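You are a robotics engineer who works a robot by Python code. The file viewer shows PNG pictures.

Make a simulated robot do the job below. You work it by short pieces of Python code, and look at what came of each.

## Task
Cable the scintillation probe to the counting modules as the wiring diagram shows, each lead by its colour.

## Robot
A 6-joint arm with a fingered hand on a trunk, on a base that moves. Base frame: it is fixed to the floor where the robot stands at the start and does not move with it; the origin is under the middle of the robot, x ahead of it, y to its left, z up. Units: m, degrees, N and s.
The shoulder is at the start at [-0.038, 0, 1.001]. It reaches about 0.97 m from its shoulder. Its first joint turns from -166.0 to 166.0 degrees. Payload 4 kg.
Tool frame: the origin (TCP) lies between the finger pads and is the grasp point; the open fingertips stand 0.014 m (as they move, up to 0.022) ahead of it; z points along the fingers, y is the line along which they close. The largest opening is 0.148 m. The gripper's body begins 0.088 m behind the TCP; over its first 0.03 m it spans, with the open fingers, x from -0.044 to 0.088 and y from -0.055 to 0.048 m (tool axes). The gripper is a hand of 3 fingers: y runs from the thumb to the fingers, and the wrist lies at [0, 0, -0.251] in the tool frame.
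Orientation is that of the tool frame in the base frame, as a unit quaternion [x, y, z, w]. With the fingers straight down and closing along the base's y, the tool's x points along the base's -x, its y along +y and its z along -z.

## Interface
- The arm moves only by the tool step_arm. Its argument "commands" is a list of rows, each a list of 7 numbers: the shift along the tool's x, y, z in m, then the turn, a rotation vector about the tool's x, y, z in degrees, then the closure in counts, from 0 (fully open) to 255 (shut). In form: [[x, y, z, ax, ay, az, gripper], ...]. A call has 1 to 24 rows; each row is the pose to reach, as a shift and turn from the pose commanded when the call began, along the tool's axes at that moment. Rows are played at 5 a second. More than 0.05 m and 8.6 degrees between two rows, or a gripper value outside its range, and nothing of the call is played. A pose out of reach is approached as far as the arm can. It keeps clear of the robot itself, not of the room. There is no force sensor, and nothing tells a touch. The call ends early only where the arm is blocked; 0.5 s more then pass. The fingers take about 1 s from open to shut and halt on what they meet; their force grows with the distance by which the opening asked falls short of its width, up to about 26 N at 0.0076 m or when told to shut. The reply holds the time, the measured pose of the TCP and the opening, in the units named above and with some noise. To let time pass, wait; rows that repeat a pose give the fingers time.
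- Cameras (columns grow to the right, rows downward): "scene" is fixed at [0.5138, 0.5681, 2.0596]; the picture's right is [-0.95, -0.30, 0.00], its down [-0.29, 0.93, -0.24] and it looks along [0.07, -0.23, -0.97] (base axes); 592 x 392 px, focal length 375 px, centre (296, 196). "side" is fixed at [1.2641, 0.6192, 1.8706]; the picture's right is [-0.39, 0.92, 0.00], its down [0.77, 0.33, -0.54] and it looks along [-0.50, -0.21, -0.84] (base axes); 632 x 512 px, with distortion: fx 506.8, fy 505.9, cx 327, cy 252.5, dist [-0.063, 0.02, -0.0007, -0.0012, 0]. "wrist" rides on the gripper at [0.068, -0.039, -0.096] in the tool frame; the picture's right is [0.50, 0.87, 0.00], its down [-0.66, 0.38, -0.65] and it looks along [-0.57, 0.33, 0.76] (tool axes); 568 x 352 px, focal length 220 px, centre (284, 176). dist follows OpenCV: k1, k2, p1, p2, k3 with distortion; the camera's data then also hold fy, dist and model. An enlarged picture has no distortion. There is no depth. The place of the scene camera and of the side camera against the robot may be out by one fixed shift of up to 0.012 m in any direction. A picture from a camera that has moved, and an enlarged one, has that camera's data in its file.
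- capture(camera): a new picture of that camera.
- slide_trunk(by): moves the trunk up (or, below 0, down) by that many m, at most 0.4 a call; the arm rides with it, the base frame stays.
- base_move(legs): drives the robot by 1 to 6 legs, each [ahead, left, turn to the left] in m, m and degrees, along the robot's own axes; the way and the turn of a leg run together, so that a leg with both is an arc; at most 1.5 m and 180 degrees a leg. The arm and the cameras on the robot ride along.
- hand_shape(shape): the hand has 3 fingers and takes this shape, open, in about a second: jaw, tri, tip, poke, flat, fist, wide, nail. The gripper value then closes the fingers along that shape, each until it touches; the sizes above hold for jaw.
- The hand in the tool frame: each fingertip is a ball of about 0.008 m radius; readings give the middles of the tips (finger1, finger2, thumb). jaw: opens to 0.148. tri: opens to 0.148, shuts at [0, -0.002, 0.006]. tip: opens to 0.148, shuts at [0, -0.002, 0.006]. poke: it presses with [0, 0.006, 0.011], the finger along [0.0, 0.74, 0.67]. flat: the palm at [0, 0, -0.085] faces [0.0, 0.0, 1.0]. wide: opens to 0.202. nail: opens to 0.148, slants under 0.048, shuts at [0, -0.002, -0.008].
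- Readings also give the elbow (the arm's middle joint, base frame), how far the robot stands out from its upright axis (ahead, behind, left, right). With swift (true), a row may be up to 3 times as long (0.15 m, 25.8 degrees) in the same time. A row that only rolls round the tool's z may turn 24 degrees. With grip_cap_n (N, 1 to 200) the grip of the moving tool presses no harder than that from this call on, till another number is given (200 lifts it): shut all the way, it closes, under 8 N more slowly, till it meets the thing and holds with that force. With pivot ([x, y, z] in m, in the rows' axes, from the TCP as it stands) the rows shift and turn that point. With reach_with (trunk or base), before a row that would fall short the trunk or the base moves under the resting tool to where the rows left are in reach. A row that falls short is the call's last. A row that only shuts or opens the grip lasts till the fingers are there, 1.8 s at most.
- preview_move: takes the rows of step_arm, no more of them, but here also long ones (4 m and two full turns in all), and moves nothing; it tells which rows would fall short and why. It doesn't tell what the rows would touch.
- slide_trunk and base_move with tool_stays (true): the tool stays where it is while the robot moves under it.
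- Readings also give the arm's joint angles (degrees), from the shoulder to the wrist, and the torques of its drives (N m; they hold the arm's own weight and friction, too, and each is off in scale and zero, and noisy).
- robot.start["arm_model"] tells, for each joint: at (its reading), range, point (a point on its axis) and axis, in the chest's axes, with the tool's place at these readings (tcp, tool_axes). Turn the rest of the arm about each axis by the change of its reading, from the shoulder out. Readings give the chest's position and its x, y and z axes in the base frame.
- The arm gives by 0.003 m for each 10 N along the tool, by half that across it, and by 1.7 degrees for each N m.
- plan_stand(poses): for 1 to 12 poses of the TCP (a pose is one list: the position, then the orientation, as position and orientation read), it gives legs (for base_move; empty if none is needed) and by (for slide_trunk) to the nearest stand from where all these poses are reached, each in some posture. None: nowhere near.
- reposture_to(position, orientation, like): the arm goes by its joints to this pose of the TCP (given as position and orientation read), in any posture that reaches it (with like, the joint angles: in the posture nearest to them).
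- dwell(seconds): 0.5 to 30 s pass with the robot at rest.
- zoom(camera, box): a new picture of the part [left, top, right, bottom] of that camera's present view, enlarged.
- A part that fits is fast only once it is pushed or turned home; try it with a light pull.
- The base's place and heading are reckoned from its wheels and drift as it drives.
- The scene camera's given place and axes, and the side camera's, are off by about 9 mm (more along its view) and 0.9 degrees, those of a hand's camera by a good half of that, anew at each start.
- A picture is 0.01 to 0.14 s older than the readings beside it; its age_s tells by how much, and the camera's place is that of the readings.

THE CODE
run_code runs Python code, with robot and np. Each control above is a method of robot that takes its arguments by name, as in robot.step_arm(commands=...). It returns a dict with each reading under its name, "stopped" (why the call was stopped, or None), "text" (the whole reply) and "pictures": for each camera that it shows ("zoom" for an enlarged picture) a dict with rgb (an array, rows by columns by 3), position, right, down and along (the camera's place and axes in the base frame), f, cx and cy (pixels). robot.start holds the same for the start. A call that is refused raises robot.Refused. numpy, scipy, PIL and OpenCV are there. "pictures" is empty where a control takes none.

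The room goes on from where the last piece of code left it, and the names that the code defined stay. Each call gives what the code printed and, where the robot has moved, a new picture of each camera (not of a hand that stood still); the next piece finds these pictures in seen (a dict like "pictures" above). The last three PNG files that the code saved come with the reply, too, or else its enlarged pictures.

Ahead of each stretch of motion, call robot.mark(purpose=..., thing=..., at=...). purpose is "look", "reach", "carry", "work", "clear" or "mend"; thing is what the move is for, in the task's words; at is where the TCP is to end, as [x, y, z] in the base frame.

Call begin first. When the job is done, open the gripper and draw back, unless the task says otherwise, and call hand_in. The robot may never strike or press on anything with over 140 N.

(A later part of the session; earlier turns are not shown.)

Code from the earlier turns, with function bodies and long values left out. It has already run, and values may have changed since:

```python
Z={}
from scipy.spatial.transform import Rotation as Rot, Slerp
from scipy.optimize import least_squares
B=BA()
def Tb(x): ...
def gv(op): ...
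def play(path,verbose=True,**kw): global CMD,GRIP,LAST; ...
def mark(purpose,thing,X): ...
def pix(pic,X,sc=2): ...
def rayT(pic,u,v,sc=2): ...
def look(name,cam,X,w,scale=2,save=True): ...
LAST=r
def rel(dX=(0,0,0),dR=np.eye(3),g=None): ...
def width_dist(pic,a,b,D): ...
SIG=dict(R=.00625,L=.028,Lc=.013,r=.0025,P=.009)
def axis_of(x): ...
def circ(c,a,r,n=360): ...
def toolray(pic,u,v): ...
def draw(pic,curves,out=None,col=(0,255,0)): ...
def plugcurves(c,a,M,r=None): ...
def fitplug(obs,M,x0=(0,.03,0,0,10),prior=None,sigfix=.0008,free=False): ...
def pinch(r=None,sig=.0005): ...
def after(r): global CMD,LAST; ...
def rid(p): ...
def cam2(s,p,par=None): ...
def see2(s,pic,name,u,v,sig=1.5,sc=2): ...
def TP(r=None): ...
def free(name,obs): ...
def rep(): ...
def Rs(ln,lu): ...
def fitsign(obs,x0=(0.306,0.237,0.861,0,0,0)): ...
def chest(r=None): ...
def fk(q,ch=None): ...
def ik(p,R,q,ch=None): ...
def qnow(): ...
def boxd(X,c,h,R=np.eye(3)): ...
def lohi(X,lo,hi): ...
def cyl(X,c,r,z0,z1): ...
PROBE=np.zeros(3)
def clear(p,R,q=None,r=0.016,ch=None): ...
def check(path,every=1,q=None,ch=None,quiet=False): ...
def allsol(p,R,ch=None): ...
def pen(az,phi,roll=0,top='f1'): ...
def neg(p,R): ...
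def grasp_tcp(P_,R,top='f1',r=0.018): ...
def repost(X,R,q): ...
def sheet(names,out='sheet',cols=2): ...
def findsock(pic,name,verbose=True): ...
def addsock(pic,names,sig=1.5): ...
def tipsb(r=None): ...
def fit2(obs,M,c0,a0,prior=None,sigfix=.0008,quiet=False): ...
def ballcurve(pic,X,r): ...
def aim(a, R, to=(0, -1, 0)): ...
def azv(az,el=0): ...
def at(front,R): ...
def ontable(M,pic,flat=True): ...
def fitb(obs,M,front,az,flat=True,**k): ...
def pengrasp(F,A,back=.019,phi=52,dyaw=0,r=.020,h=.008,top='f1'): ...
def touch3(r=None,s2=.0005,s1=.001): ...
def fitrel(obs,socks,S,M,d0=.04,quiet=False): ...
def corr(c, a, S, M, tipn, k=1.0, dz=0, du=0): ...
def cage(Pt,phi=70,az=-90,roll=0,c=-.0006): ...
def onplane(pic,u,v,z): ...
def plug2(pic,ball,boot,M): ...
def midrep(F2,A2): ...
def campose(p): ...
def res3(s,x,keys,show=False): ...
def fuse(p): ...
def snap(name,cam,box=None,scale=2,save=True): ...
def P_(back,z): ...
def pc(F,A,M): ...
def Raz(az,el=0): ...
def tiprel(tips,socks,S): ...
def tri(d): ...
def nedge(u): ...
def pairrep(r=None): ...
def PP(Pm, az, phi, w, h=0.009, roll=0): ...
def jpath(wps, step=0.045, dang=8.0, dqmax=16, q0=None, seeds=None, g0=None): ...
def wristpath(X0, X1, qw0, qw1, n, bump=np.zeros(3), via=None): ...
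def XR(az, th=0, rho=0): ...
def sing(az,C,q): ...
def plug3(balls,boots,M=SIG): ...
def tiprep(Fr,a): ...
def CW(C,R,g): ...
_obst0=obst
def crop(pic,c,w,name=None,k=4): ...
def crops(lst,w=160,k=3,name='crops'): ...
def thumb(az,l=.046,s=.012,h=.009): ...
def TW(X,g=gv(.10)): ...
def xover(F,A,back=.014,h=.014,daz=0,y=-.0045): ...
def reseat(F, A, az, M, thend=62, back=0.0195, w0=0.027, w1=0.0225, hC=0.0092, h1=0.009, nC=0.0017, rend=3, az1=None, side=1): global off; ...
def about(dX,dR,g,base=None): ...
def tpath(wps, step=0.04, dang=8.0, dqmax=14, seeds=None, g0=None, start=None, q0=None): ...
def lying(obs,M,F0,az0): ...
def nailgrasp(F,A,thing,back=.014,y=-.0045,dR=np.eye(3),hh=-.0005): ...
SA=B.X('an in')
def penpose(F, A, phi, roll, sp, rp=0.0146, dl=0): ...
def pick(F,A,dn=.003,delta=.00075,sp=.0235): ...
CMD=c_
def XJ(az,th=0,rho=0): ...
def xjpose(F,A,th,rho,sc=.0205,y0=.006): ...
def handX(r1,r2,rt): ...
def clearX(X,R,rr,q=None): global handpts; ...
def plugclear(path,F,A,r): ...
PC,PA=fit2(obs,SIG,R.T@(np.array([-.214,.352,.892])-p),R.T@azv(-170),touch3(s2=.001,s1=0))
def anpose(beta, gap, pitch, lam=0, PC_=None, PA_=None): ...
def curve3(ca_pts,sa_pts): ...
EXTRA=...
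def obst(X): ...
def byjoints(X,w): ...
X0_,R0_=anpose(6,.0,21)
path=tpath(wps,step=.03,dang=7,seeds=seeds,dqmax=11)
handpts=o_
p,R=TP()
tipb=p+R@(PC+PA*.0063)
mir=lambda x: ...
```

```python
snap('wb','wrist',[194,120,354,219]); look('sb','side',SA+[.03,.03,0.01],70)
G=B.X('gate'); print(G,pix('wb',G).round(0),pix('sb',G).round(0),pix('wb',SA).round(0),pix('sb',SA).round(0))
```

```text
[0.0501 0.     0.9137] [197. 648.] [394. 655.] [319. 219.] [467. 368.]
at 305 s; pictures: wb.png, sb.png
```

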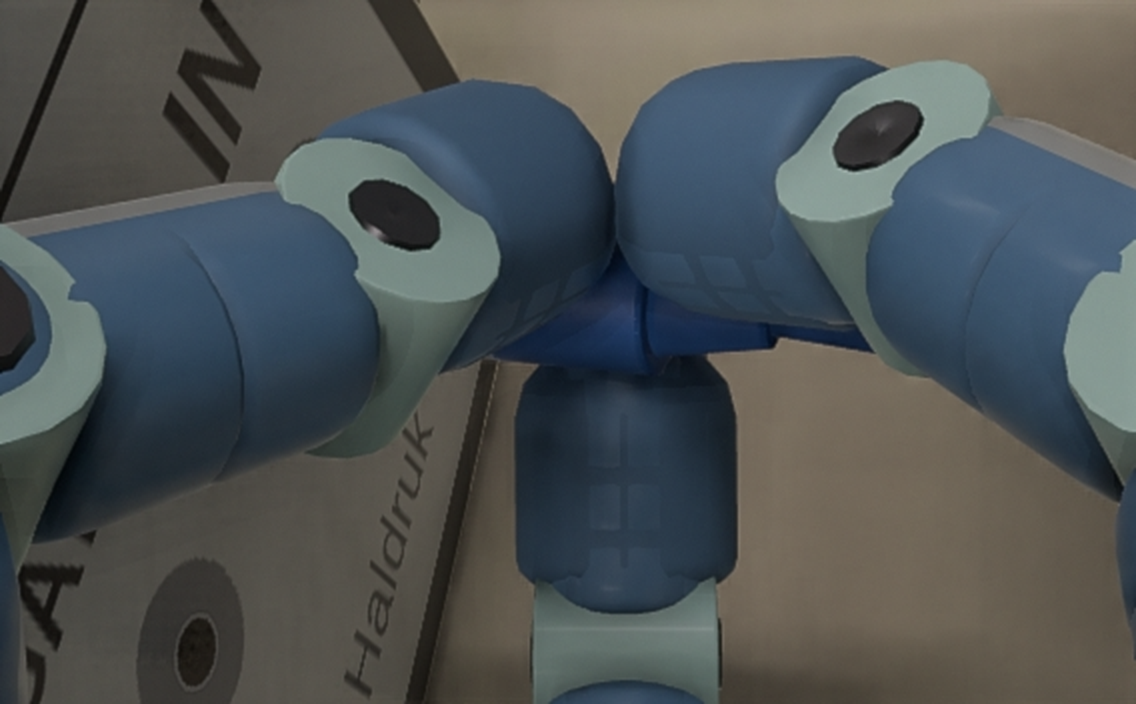

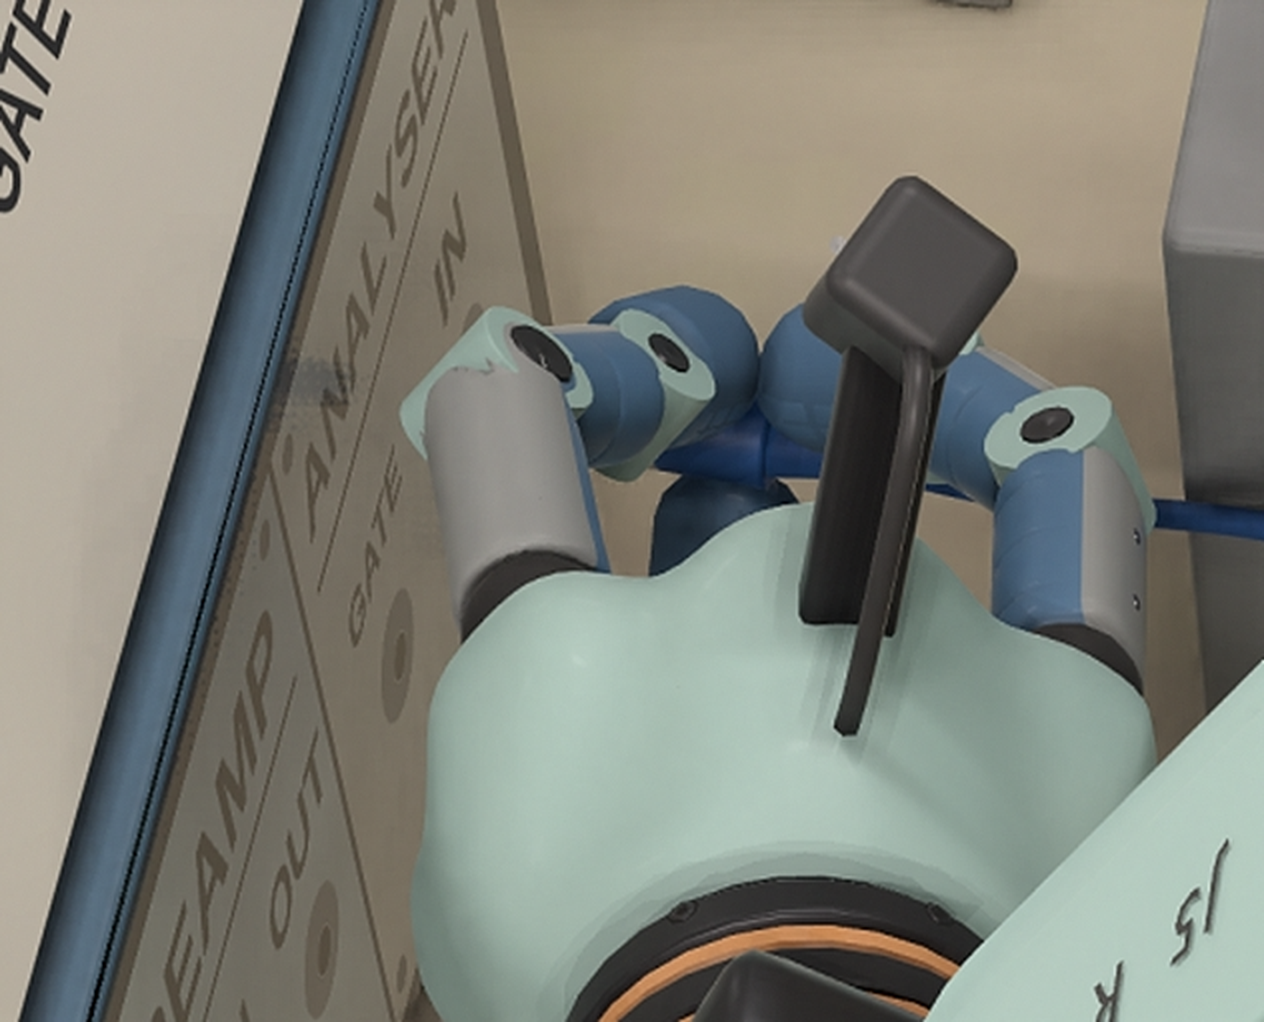

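```python
def fitrel2(obs,socks,S,M,x0,prior=None):
    off_={}
    for pic,(Xr,uv) in socks.items():
        o,d=rayT(pic,*uv); w=Xr-o; off_[pic]=w-d*(w@d)
    O_=[(k,rayT(pic,u,v)[0]+off_.get(pic,0)-S,rayT(pic,u,v)[1],Z[pic]['cam']) for pic,k,u,v in obs]
    p,R=TP(Z[obs[0][0]]['read']); T_=p+np.array(Z[obs[0][0]]['read']['fingertips'])@R.T-S
    def f(x):
        c=x[:3];a=azv(x[3],x[4]);out=[];m=M
        for k,o,d,cam in O_:
            sg={'wrist':.0002,'side':.0003,'scene':.0003}[cam]
            if k in('body','pin'):
                n=np.cross(d,a);n/=np.linalg.norm(n); e=abs((c-o)@n)-(m['R'] if k=='body' else m['r'])
            elif k in('ball','boot'):
                v=c+a*((m['P']-m['r']) if k=='ball' else -m['L']-.0102)-o; v=v-d*(v@d); out+=list(v/sg); continue
            else:
                s={'front':0,'col':-m['Lc'],'rear':-m['L']}[k]
                op=o-c-a*((o-c)@a); dp=d-a*(d@a); t=-(op@dp)/(dp@dp); h=m['R']**2-np.sum((op+t*dp)**2); t-=np.sqrt(max(h,0)/(dp@dp)); e=(o+t*d-c)@a-s
            out.append(e/sg)
        if prior: out+=list(prior(c,a,T_))
        return np.array(out)
    r=least_squares(f,x0,x_scale=[.001]*3+[1,1],loss='soft_l1',f_scale=2)
    c=r.x[:3];a=azv(*r.x[3:5]); sd=np.sqrt(np.diag(np.linalg.inv(r.jac.T@r.jac)))
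    print('rel front',(c*1000).round(1),'tip',((c+a*M['P'])*1000).round(1),'az %.1f el %.1f'%tuple(r.x[3:5]),'sd',(sd*[1e3,1e3,1e3,1,1]).round(1),'offs',{k:(v*1000).round(1) for k,v in off_.items()})
    print(' res',r.fun.round(1)); ct=R.T@(S+c-p); at_=R.T@a; print(' tool',(ct*1000).round(1),at_.round(3),'to z %.1f'%np.degrees(np.arccos(at_[2])))
    zz=R[:,2]-a*(a@R[:,2]); zz/=np.linalg.norm(zz)
    for nm,t in zip(('f1','f2','th'),T_):
        v=t-c; print('   %s along %.1f toward tips %.1f lateral %.1f'%(nm,v@a*1e3,v@zz*1e3,v@np.cross(zz,a)*1e3),end=';')
    print(); return c,a,ct,at_
def touchp(c,a,T_):
    d=[np.linalg.norm(np.cross(t-c,a)) for t in T_]; return [(d[1]-12.5e-3)/.0008,(d[2]-12.5e-3)/.0008]
obs=[('wb','body',520,362),('wb','body',630,372),('wb','rear',640,320),('wb','rear',644,355),('wb','rear',641,292),('wb','boot',772,316),
('sb','body',680,471),('sb','body',750,483),('sb','rear',763,450),('ca','ball',598,227.5),('ca','pin',586.5,240),('ca','pin',608,240)]
socks={'wb':(G,(196,651)),'sb':(G,(398,656)),'ca':(SA,(671.5,203.5))}
c,a,PC2,PA2=fitrel2(obs,socks,SA,SIG,[.02,.02,.019,-95,0],touchp)
```

```text
rel front [18.9 20.4 18.7] tip [18.2 11.6 19.4] az -94.7 el 4.6 sd [0.2 0.2 0.6 0.6 1.1] offs {'wb': array([-0.3,  0.1,  0.1]), 'sb': array([ 0.1, -0.6,  0.1]), 'ca': array([-0.5, -0.8,  0.3])}
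 res [ 1.5  0.1 -0.4 -1.3  0.2 -0.3  0.8 -0.   0.1 -1.1  0.4  0.   0.4 -0.2 -0.2  0.7 -0.6  0.8]
 tool [-18.1 -15.7  16.1] [-0.543 -0.792  0.28 ] to z 73.7
   f1 along -32.4 toward tips -2.8 lateral 10.6;   f2 along -24.1 toward tips -3.8 lateral -11.4;   th along -17.9 toward tips -6.5 lateral 11.4;
at 305 s; pictures: none, as the robot has not moved
```

```python
look('cb','scene',[.035,.15,.997],90)
print(tri({'sa':(872,334),'ca':(516,513)}), PROBE)
print([pix('cb',[.035,n_,.997]).round(0) for n_ in (.107,.2355)],[pix('sb',[.035,n_,.997]).round(0) for n_ in (.107,.12)],pix('wb',[.035,.107,.997]))
snap('wc','wrist',[368,0,568,124]); print(pix('wc',[.035,.107,.997]),pix('wc',[.035,.14,.997]),pix('wc',[.035,.107,.97]))
```

```text
(array([0.0374, 0.1081, 1.0002]), [np.float64(0.3), np.float64(0.3)]) [0. 0. 0.]
[array([593., 209.]), array([581., 772.])] [array([1164.,  236.]), array([1266.,  245.])] [1716.3606 -342.9914]
[385.103 406.512] [1412.6979  287.0351] [250.3212 774.2521]
at 305 s; pictures: cb.png, wc.png
```

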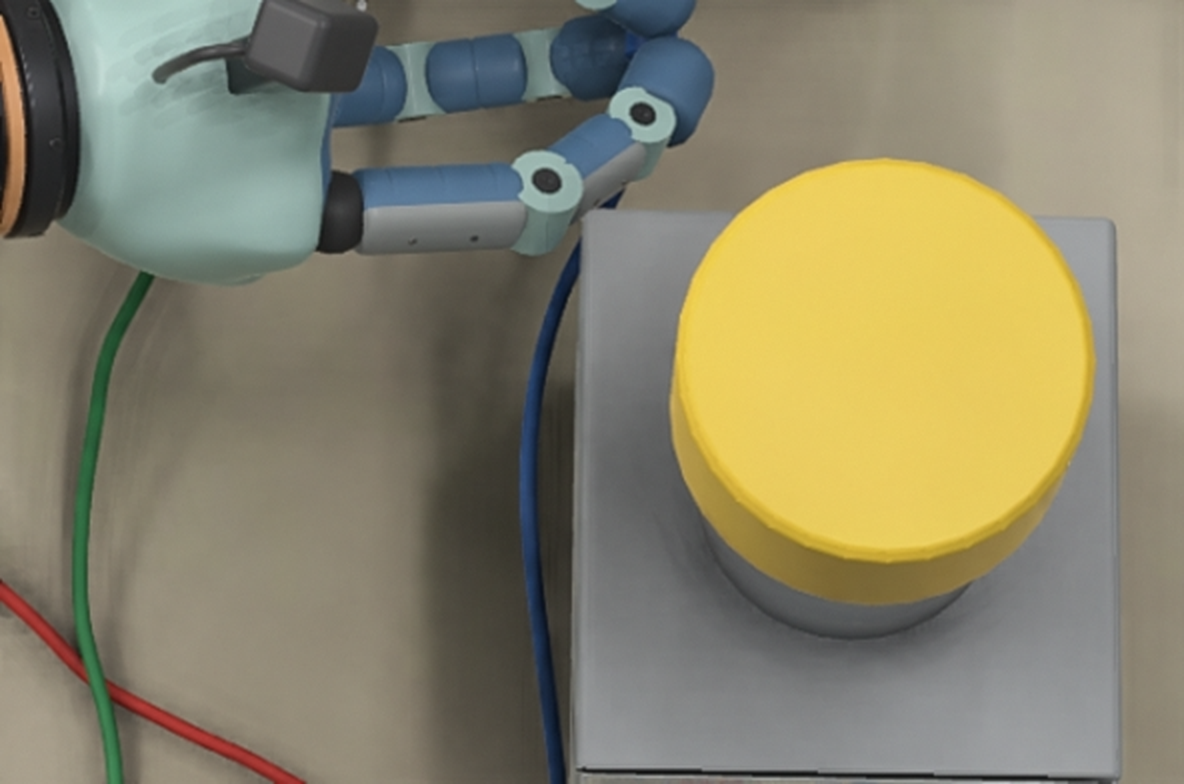

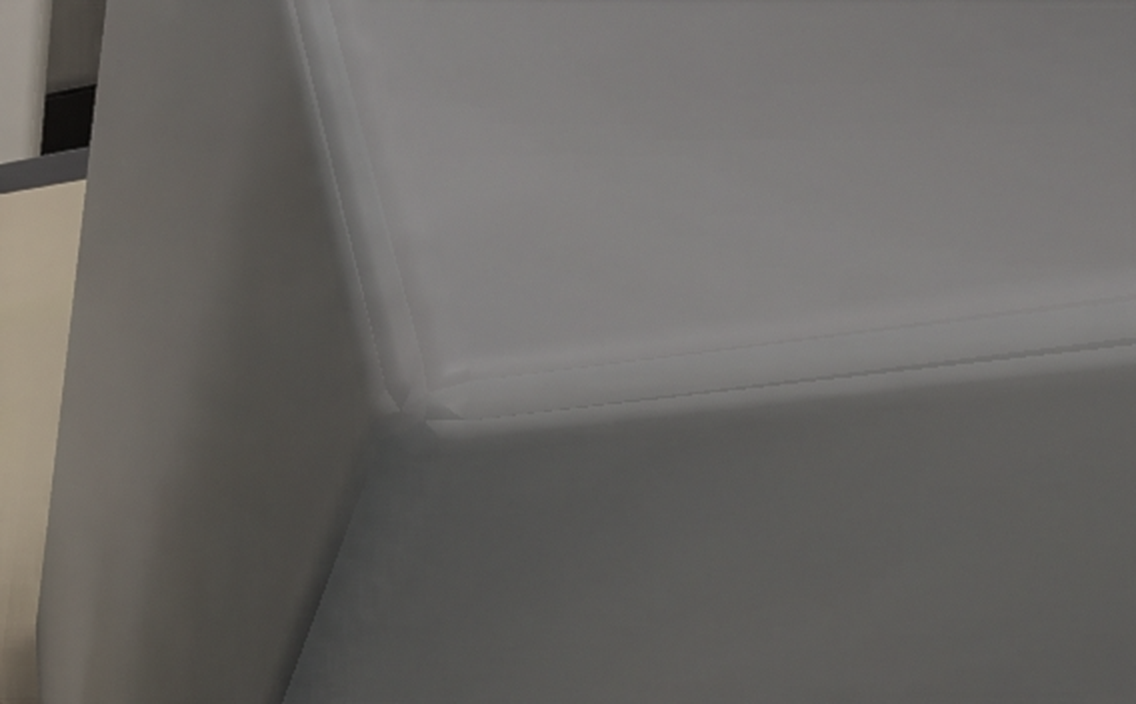

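```python
def obst(X):
    o=_obst0(X); o['table']=lohi(X,[-.2255,-.52,.82],[1.14,.3705,.860])
    o['probe']=np.minimum(lohi(X,[-.085,.1075,.8],[.0375,.2363,.9995]),np.minimum(cyl(X,[-.024,.171],.031,.99,1.07),cyl(X,[-.024,.171],.039,1.06,1.105)))
    for k,(P_,r_) in EXTRA.items(): o[k]=np.linalg.norm(X[:,None]-P_[None],axis=2).min(1)-r_
    return o
PC,PA=PC2,PA2; RR=(.009,.0175,.0098)
p,R=TP(); off=Tb(CMD[0])-p; PIT=38; E=np.array([.0372,.112,.9992]); ed=np.array([np.cos(np.radians(PIT)),0,np.sin(np.radians(PIT))])
_,RE=anpose(0,0,PIT); XE=E+ed*.00625-RE@PC; print(XE,RE[:,2],clearX(XE,RE,RR))
wps=[(p+off+[.022,.008,.028],R,255),(np.array([.062,.085,1.010]),Rot.from_matrix([R,RE]).mean().as_matrix(),255),(XE+off+ed*.018+[0,-.004,.004],RE,255),(XE+off+ed*.005,RE,255)]
path=tpath(wps,step=.018,dang=5); o_=handpts; handpts=lambda r: handX(*RR); check(path,2); handpts=o_
for X,R_,g in path: c=clearX(X-off,R_,RR); print(X.round(3),c['bin'],c['probe'],'plug',round(1e3*obst(np.array([X-off+R_@(PC+PA*s) for s in (.005,-.01,-.027)]))['probe'].min()-6.25))
```

```text
[0.0455 0.1388 1.0133] [-0.7564 -0.2804 -0.591 ] {'table': (124, 'f150'), 'bin': (118, 'f270'), 'diag': (124, 'f270'), 'probe': (4, 'tip'), 'sign': (148, 'wrist'), 'green': (127, 'f150'), 'gcord': (102, 'f150')}
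0 [0.033 0.049 0.948] [ -3.  55.  86. -88.  68. -79.] dq 1 
2 [0.052 0.059 0.976] [ -5.  50.  90. -86.  69. -80.] dq 3 
4 [0.061 0.079 1.005] [ -5.  42.  98. -83.  63. -83.] dq 5 
6 [0.061 0.109 1.023] [ -3.  34. 106. -81.  56. -85.] dq 4 
8 [0.054 0.139 1.025] [ -1.  28. 113. -81.  51. -85.] dq 3 
9 [0.049 0.139 1.019] [ -1.  29. 113. -83.  50. -84.] dq 1 
rows 10 max dq 5 {'table': (48, 'f150', 0), 'bin': (12, 'f270', 0), 'diag': (17, 'f270', 0), 'probe': (10, 'f30', 0), 'sign': (106, 'fore', 3), 'green': (23, 'f150', 0), 'gcord': (15, 'f150', 0)}
[0.033 0.049 0.948] (11, 'f270') (11, 'f30') plug 53
[0.044 0.053 0.962] (16, 'f270') (16, 'f30') plug 49
[0.052 0.059 0.976] (28, 'f270') (17, 'f30') plug 44
[0.058 0.068 0.991] (42, 'f270') (16, 'f30') plug 37
[0.061 0.079 1.005] (58, 'f270') (16, 'f30') plug 29
[0.062 0.093 1.015] (75, 'f270') (14, 'tip') plug 19
[0.061 0.109 1.023] (93, 'f270') (17, 'tip') plug 17
[0.06  0.126 1.029] (111, 'f270') (21, 'tip') plug 20
[0.054 0.139 1.025] (121, 'f270') (15, 'tip') plug 12
[0.049 0.139 1.019] (119, 'f270') (7, 'tip') plug 5
at 305 s; pictures: none, as the robot has not moved
```

```python
mark('mend','blue lead',XE)
play(path); pairrep()
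p,R=TP(); snap('wa','wrist',[204,90,364,189]); look('sa','side',p,60); look('ca','scene',p,70)
print([pix('wa',E+[0,dn,0]).round(0) for dn in (-.0045,.02,.06)],[pix('wa',p+R@(PC+PA*s)).round(0) for s in (-.012,-.0272,-.0374)],pix('ca',p+R@(PC+PA*.0063)))
```

```text
t 307.6 stopped None TCP [0.0492 0.1362 1.0183] z [-0.7532 -0.2838 -0.5934] yaz 78.4 w 0.0098
  cmd-meas mm [-0.3523  3.1367  0.4898] deg [-0.0931  0.1503 -0.3295]
  tips [[0.0078, 0.0033, 0.0044], [-0.015, 0.0089, 0.0057], [0.0, -0.0095, 0.0049]] q [-0.7, 29.1, 0.0, 113.0, -83.0, 50.1, -84.3] tau [-0.31, -20.4, -0.52, -4.27, -0.35, 0.5, 0.01]
h [158.1 141.4 161. ] pair dist 23.8 r [ 8.5 17.4  9.5] z [4.4 5.7 4.9] w 0.0098
[array([336., 409.]), array([573., 432.]), array([1008.,  474.])] [array([420., 484.]), array([582., 501.]), array([695., 512.])] [614.6204 224.2701]
at 308 s; pictures: scene, wrist, side, wa.png, sa.png, ca.png
```

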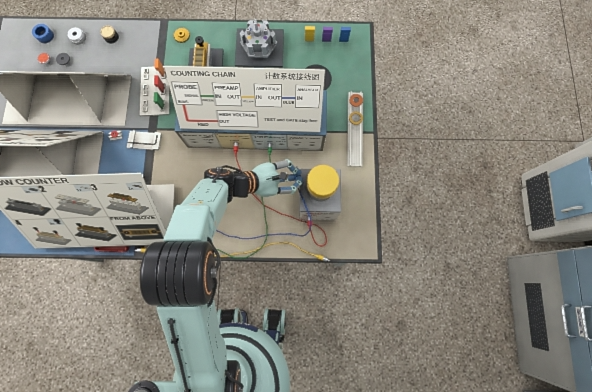

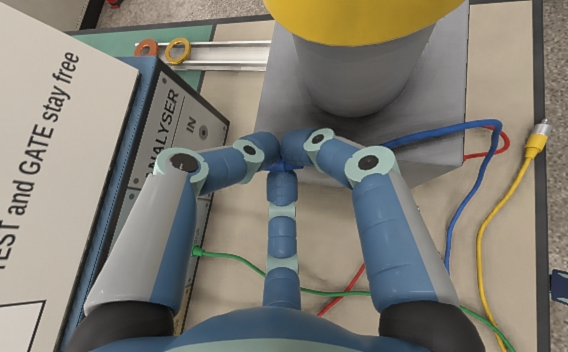

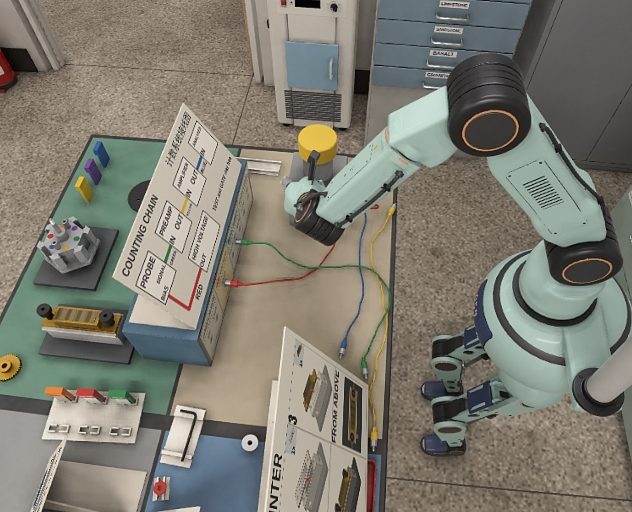

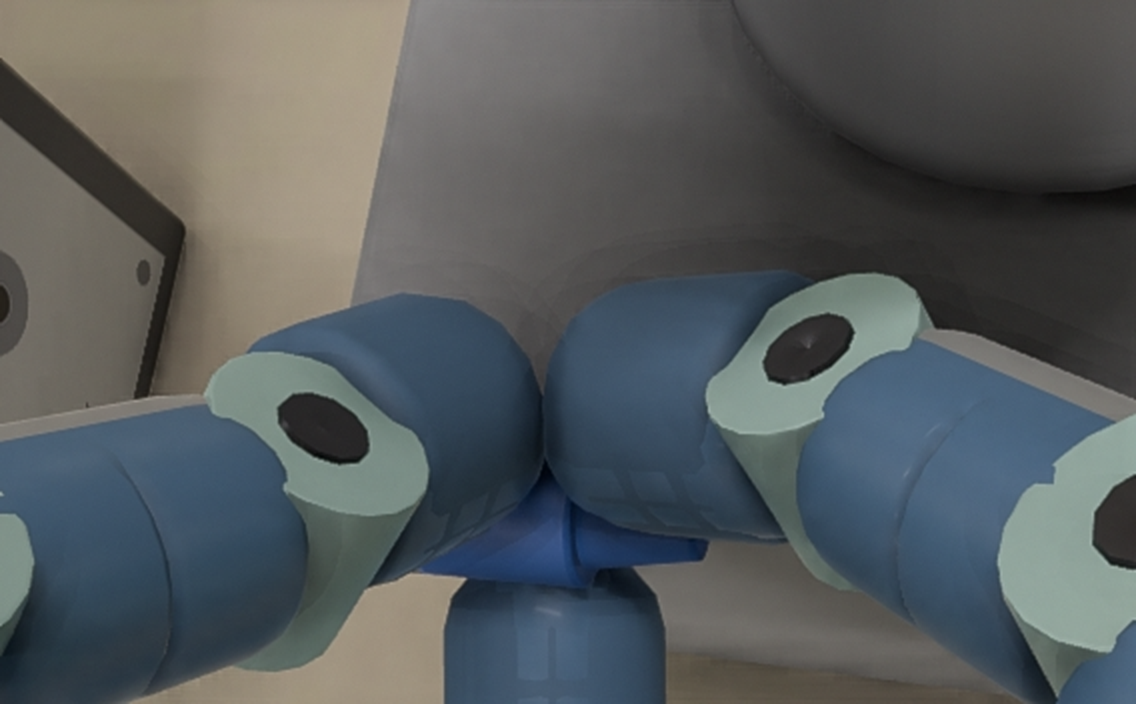

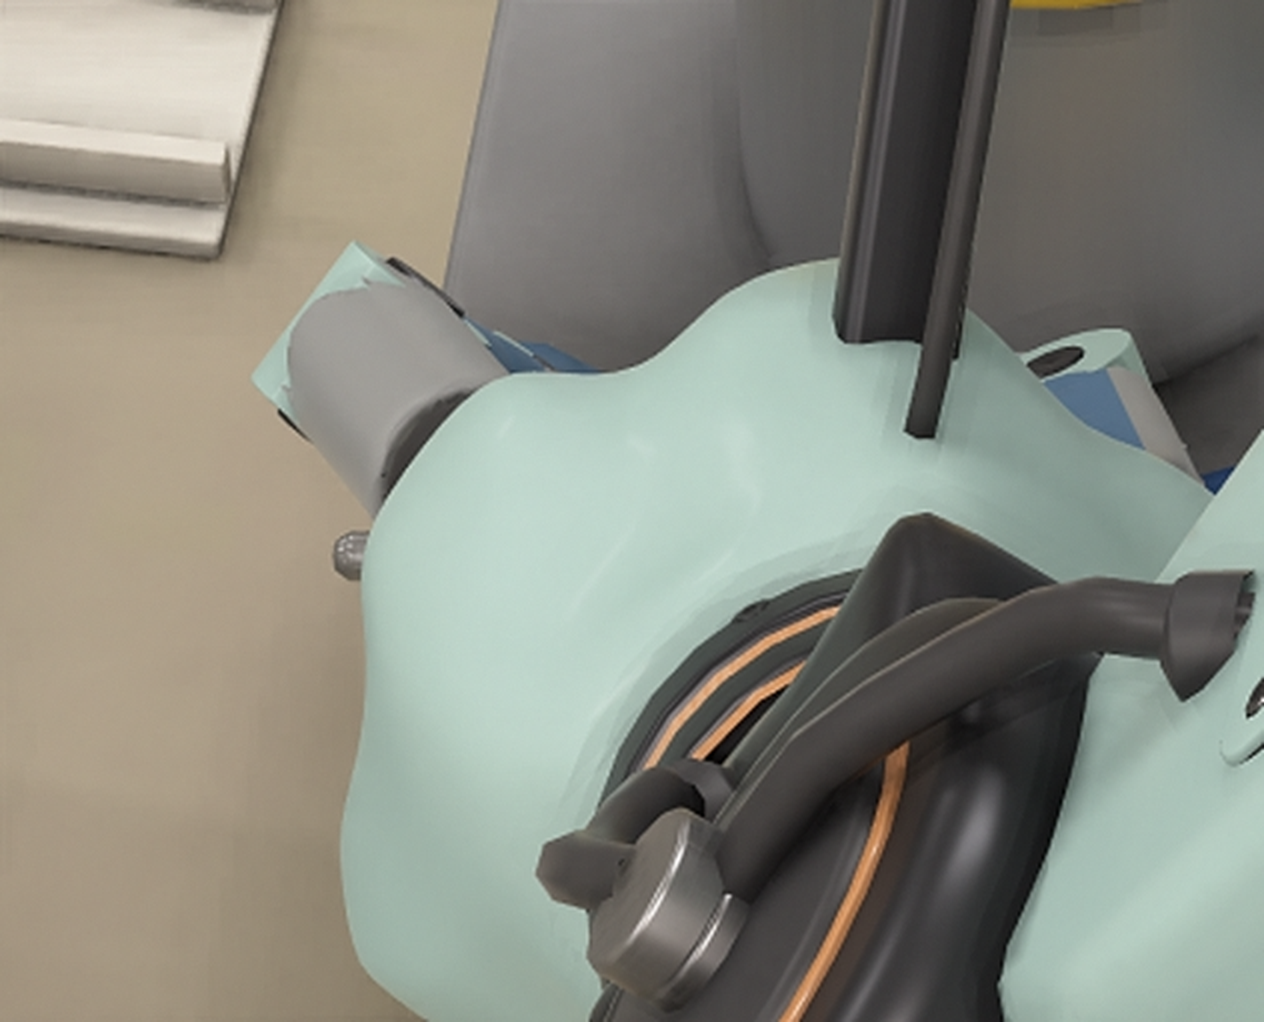

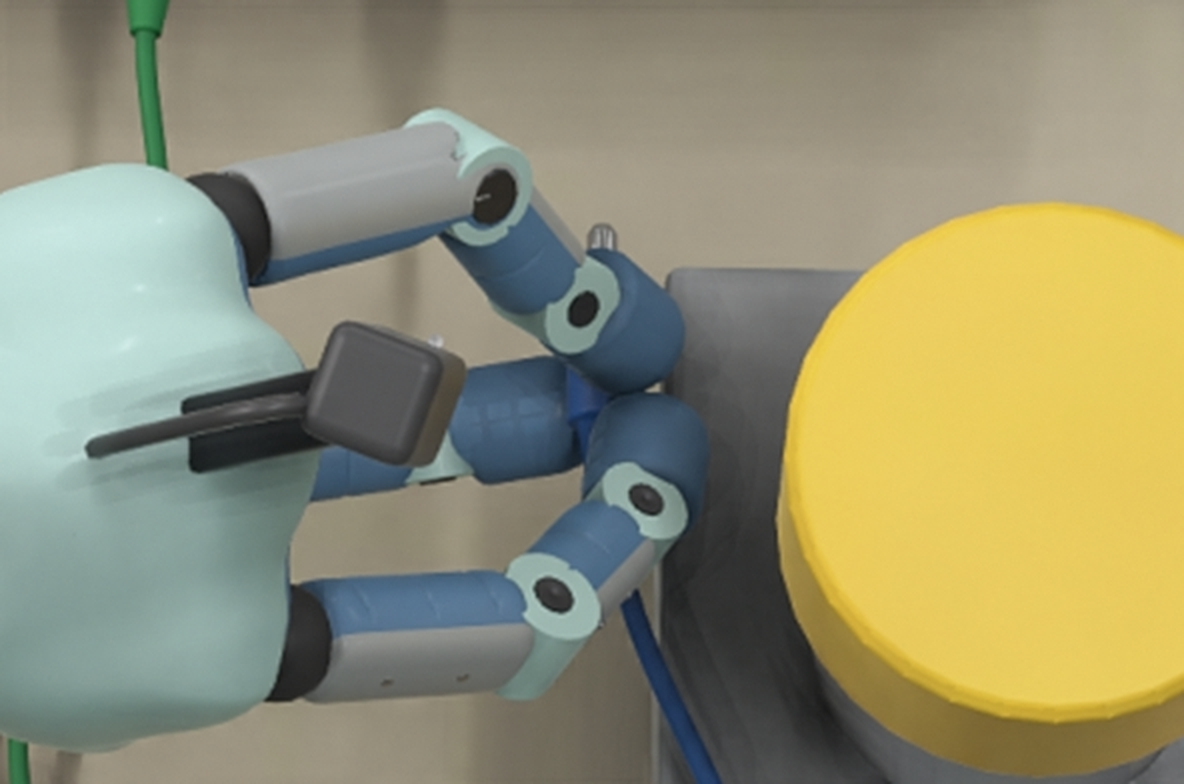

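```python
print(pix('ca',[.0375,.1075,.9995]),pix('sa',[.0375,.1075,.9995]),pix('sa',[0,.1075,.9995]),pix('wa',[0,.1075,.9995]),pix('wa',[.02,.1075,.9995]),pix('wa',SA))
obs=[('wa','body',440,574),('wa','body',570,586),('wa','rear',565,535),('wa','rear',570,570),('wa','boot',702,523),('ca','ball',602,238),('ca','body',567,385),('ca','body',568,410),('ca','rear',585,417),('sa','ball',356,555)]
c,a,PC3,PA3=fitrel2(obs,{},E,SIG,[.009,-.003,.007,-88,0],touchp)
for s in (0,-.0272): v=c+a*s; print('gap to edge %.1f'%((v@ed-.00625)*1e3),'off line %.1f'%((v@np.array([-ed[2],0,ed[0]]))*1e3))
```

```text
[663.0712 264.661 ] [398.1681 525.7465] [450.2866 267.4913] [404.6436  61.9858] [367.5661 244.8687] [ -2.6339 306.3407]
rel front [10.6 -1.   7.6] tip [10.8 -9.8  6.8] az -88.9 el -5.3 sd [0.2 0.2 0.5 0.4 0.9] offs {}
 res [-0.1  0.2  0.4  0.7 -0.4  1.5 -0.2 -0.9 -0.9  0.3 -0.3 -1.  -7.4  0.6 -0.6 -0.3 -0.2 -0.2]
 tool [-18.6 -14.5  15.6] [-0.599 -0.732  0.324] to z 71.1
   f1 along -32.5 toward tips -0.7 lateral 9.2;   f2 along -22.5 toward tips -2.8 lateral -12.0;   th along -18.3 toward tips -5.1 lateral 11.3;
gap to edge 6.8 off line -0.6
gap to edge 8.0 off line 1.7
at 308 s; pictures: none, as the robot has not moved
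```

```python
t0=np.array(LAST['joint torques']); p0=TP()[0]; sh=np.array([0,.002,0])
play([rel(-ed*s+sh*min(1,s/.006)) for s in (.004,.0075,.010,.012)]); pairrep(); print('moved',round((p0-TP()[0])@ed*1e3,1),'dtau',(np.array(LAST['joint torques'])-t0).round(1))
p,R=TP(); snap('wa','wrist',[204,90,364,189]); look('sa','side',p,60,save=True); look('ca','scene',p,70)
```

```text
t 308.8 stopped None TCP [0.0426 0.1389 1.0132] z [-0.7527 -0.2891 -0.5915] yaz 78.5 w 0.009
  cmd-meas mm [-3.2417  2.3477 -1.7981] deg [ 0.2293  0.1305 -0.4792]
  tips [[0.008, 0.0023, 0.0051], [-0.0153, 0.0082, 0.0058], [0.0, -0.0095, 0.0049]] q [0.3, 29.6, 0.0, 113.5, -84.7, 49.3, -82.9] tau [2.91, -17.48, -0.55, -2.88, 0.13, 0.48, 0.02]
h [153.2 136.5 155.9] pair dist 23.4 r [ 8.3 17.4  9.5] z [5.1 5.8 4.9] w 0.009
moved 8.7 dtau [ 3.2  2.9 -0.   1.4  0.5 -0.   0. ]
at 309 s; pictures: scene, wrist, side, wa.png, sa.png, ca.png
```

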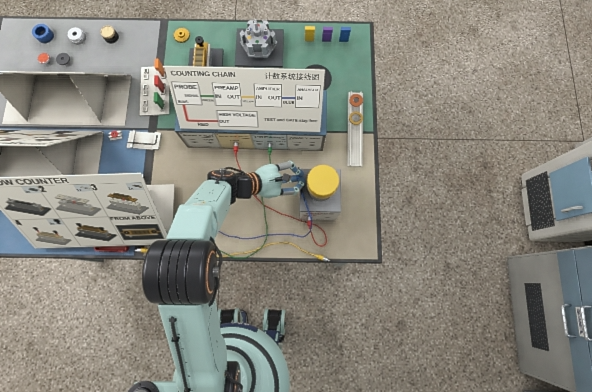

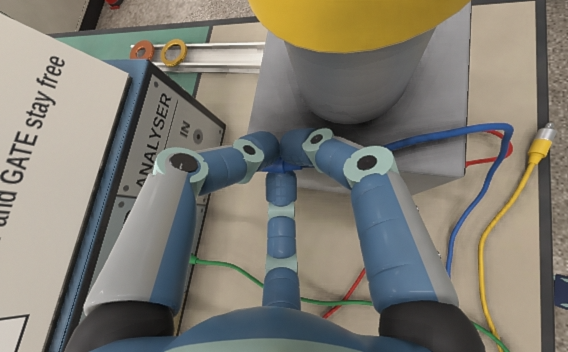

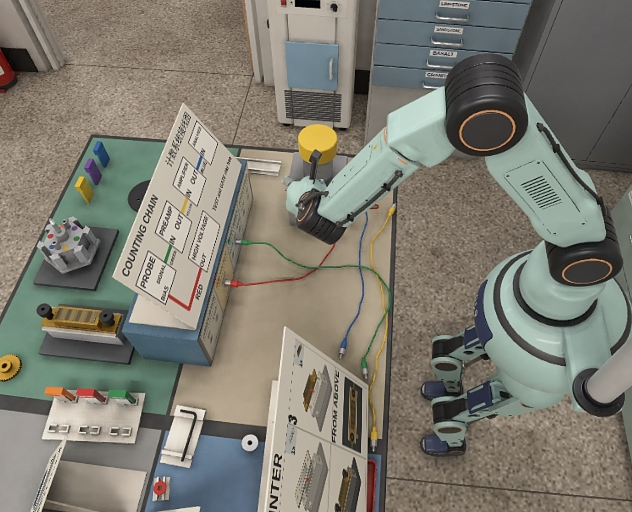

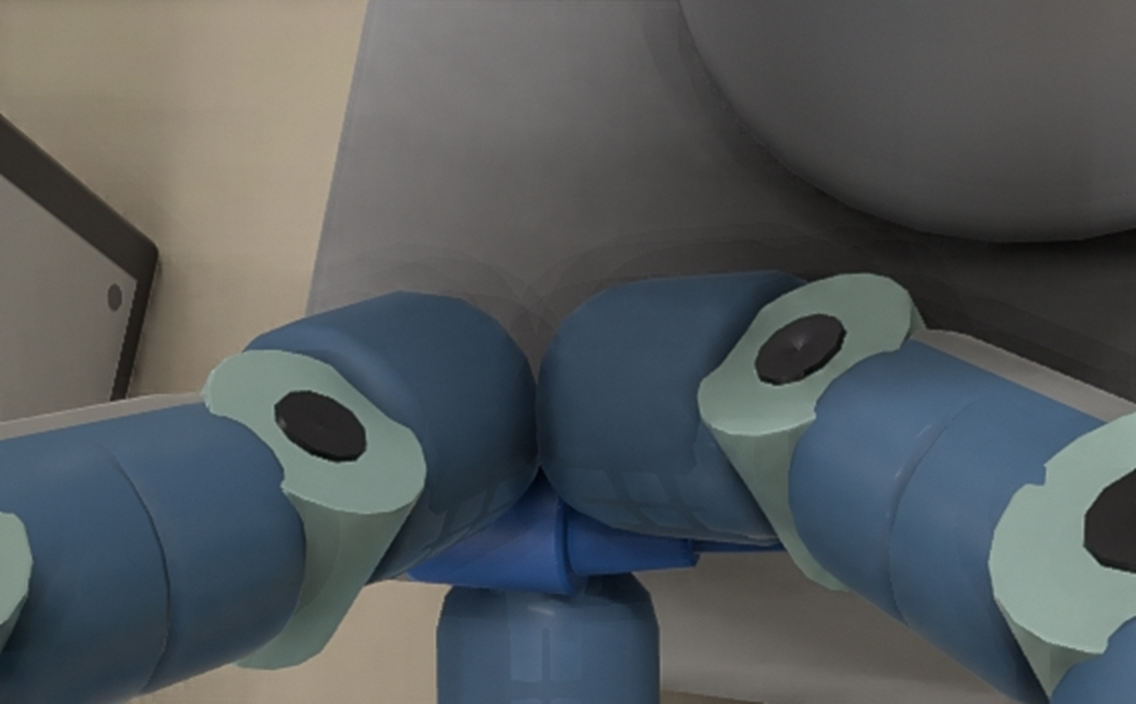

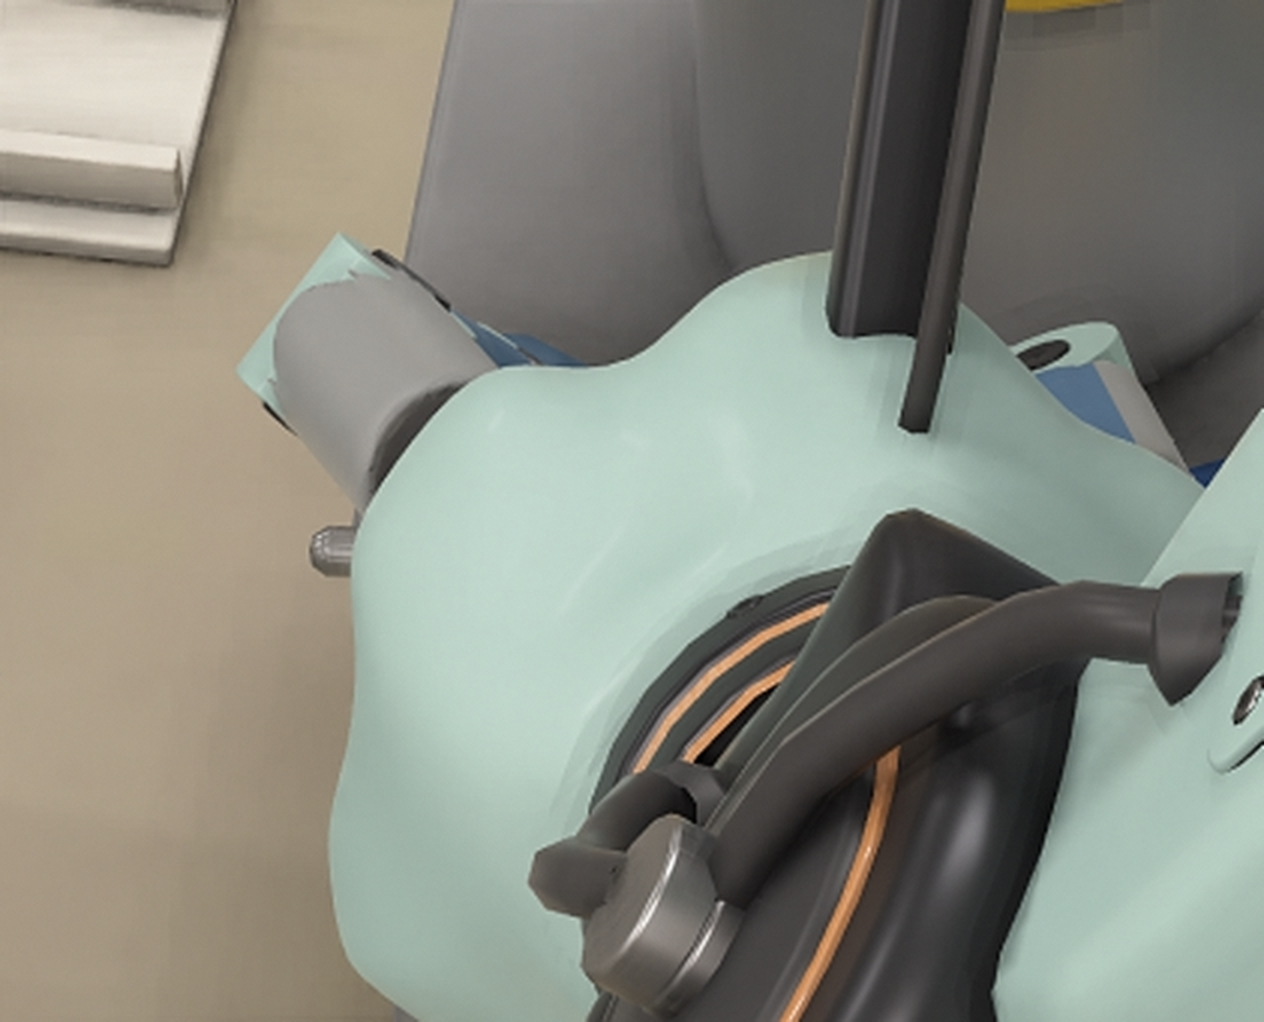

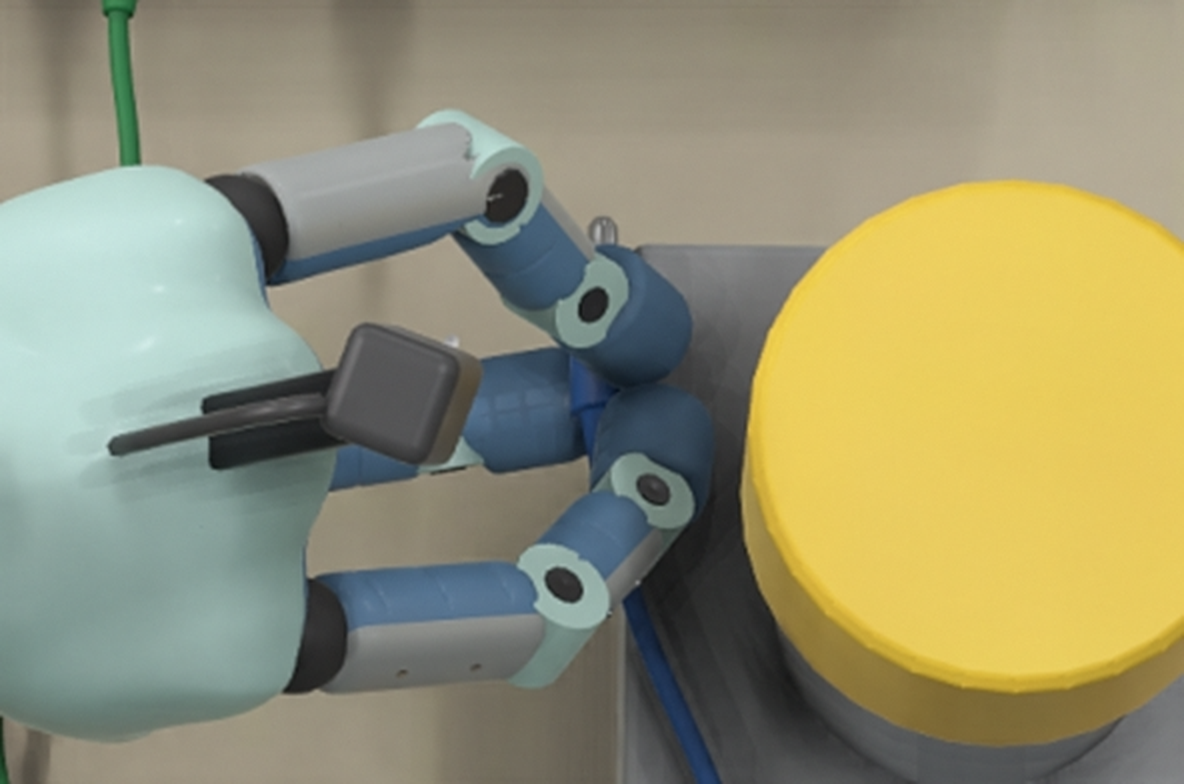

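```python
play([rel(-ed*s) for s in (.0018,.0035,.0035)]); pairrep(); print('moved',round((p0-TP()[0])@ed*1e3,1),'dtau',(np.array(LAST['joint torques'])-t0).round(1))
p,R=TP(); snap('wa','wrist',[204,90,364,189]); look('ca','scene',p,70)
```

```text
t 309.7 stopped None TCP [0.0392 0.1381 1.0119] z [-0.7526 -0.2883 -0.592 ] yaz 78.2 w 0.0096
  cmd-meas mm [-2.599   3.1694 -2.6529] deg [ 0.3836  0.2221 -0.3026]
  tips [[0.008, 0.0023, 0.0051], [-0.0153, 0.0082, 0.0058], [-0.0001, -0.0101, 0.0051]] q [0.6, 29.7, 0.0, 113.6, -85.2, 49.1, -82.4] tau [3.35, -15.3, -0.43, -2.1, 0.52, 0.02, 0.04]
h [151.9 135.3 154.8] pair dist 23.8 r [ 8.3 17.4 10.1] z [5.1 5.8 5.1] w 0.0096
moved 12.2 dtau [ 3.7  5.1  0.1  2.2  0.9 -0.5  0. ]
at 310 s; pictures: scene, wrist, side, wa.png, ca.png
```

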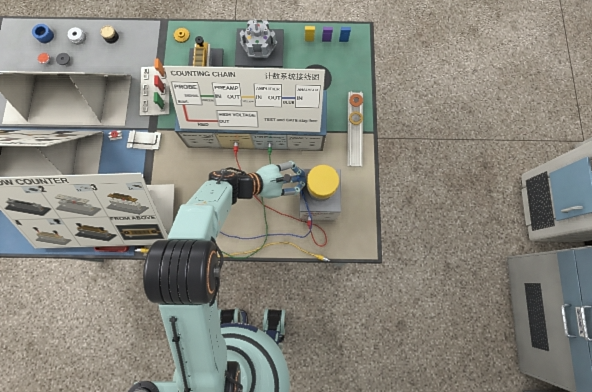

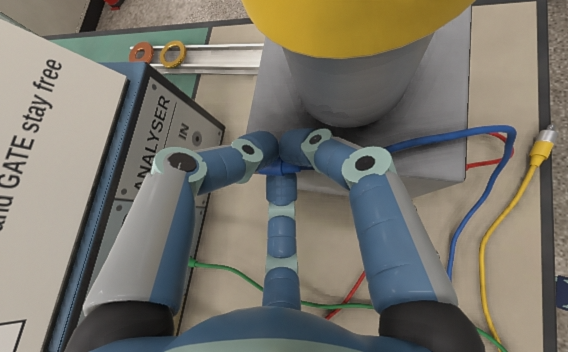

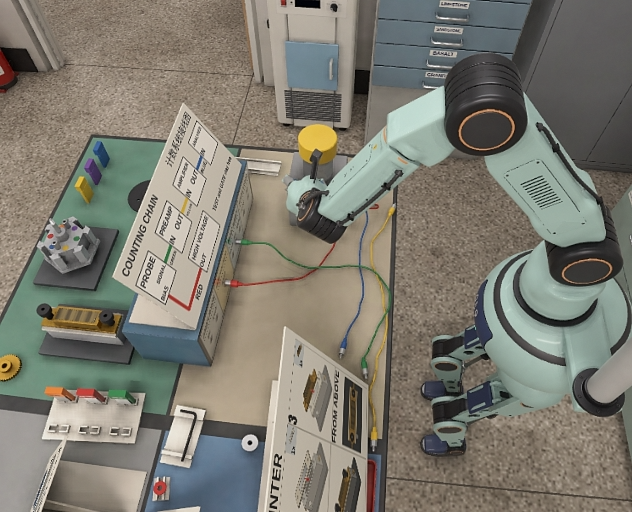

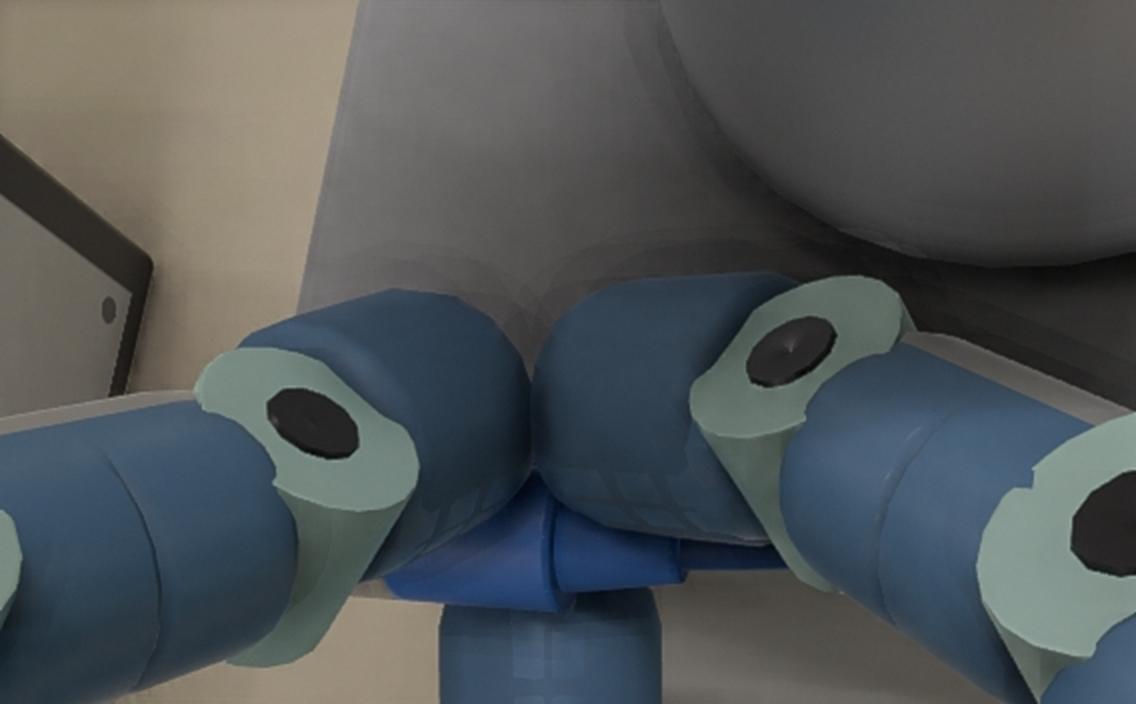

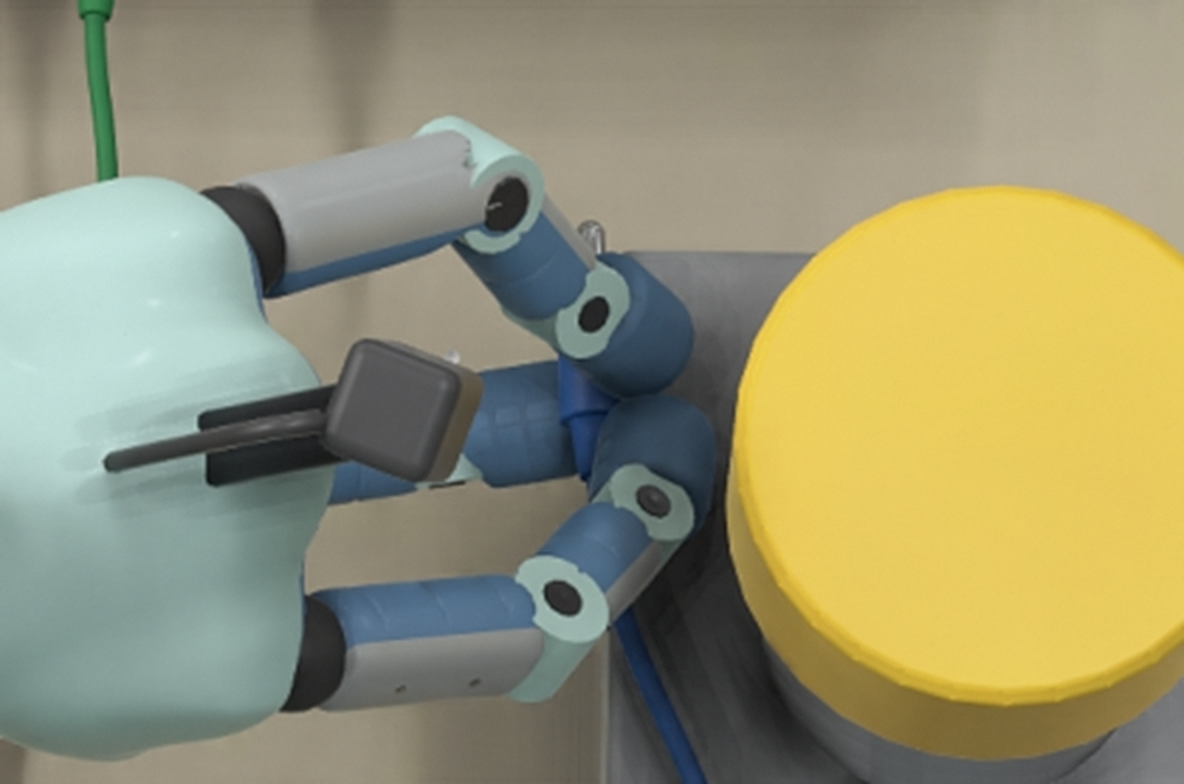

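```python
look('sa','side',p,60)
obs=[('wa','body',420,601),('wa','body',545,611),('wa','rear',545,545),('wa','rear',549,590),('wa','col',385,585),('wa','boot',682,545),('ca','ball',592,235),('ca','body',560,385),('ca','body',561,410),('ca','rear',580,421)]
c,a,PC3,PA3=fitrel2(obs,{},E,SIG,[.005,-.003,.004,-88,0],lambda c,a,T_: touchp(c,a,T_))
```

```text
rel front [ 3.9 -0.7  1.7] tip [ 4.2 -9.4  1.2] az -87.8 el -3.3 sd [0.2 0.3 0.9 0.5 1.3] offs {}
 res [  0.8   0.9  -0.1   0.2   1.7  -0.1   0.8  -0.2   0.8  -1.6   0.5  -1.6  -2.  -10.8  -2.2   0.4]
 tool [-20.8 -15.9  13.3] [-0.598 -0.746  0.293] to z 73.0
   f1 along -33.2 toward tips 1.5 lateral 11.1;   f2 along -23.4 toward tips -0.7 lateral -10.8;   th along -19.1 toward tips -2.8 lateral 12.6;
at 310 s; pictures: sa.png
```

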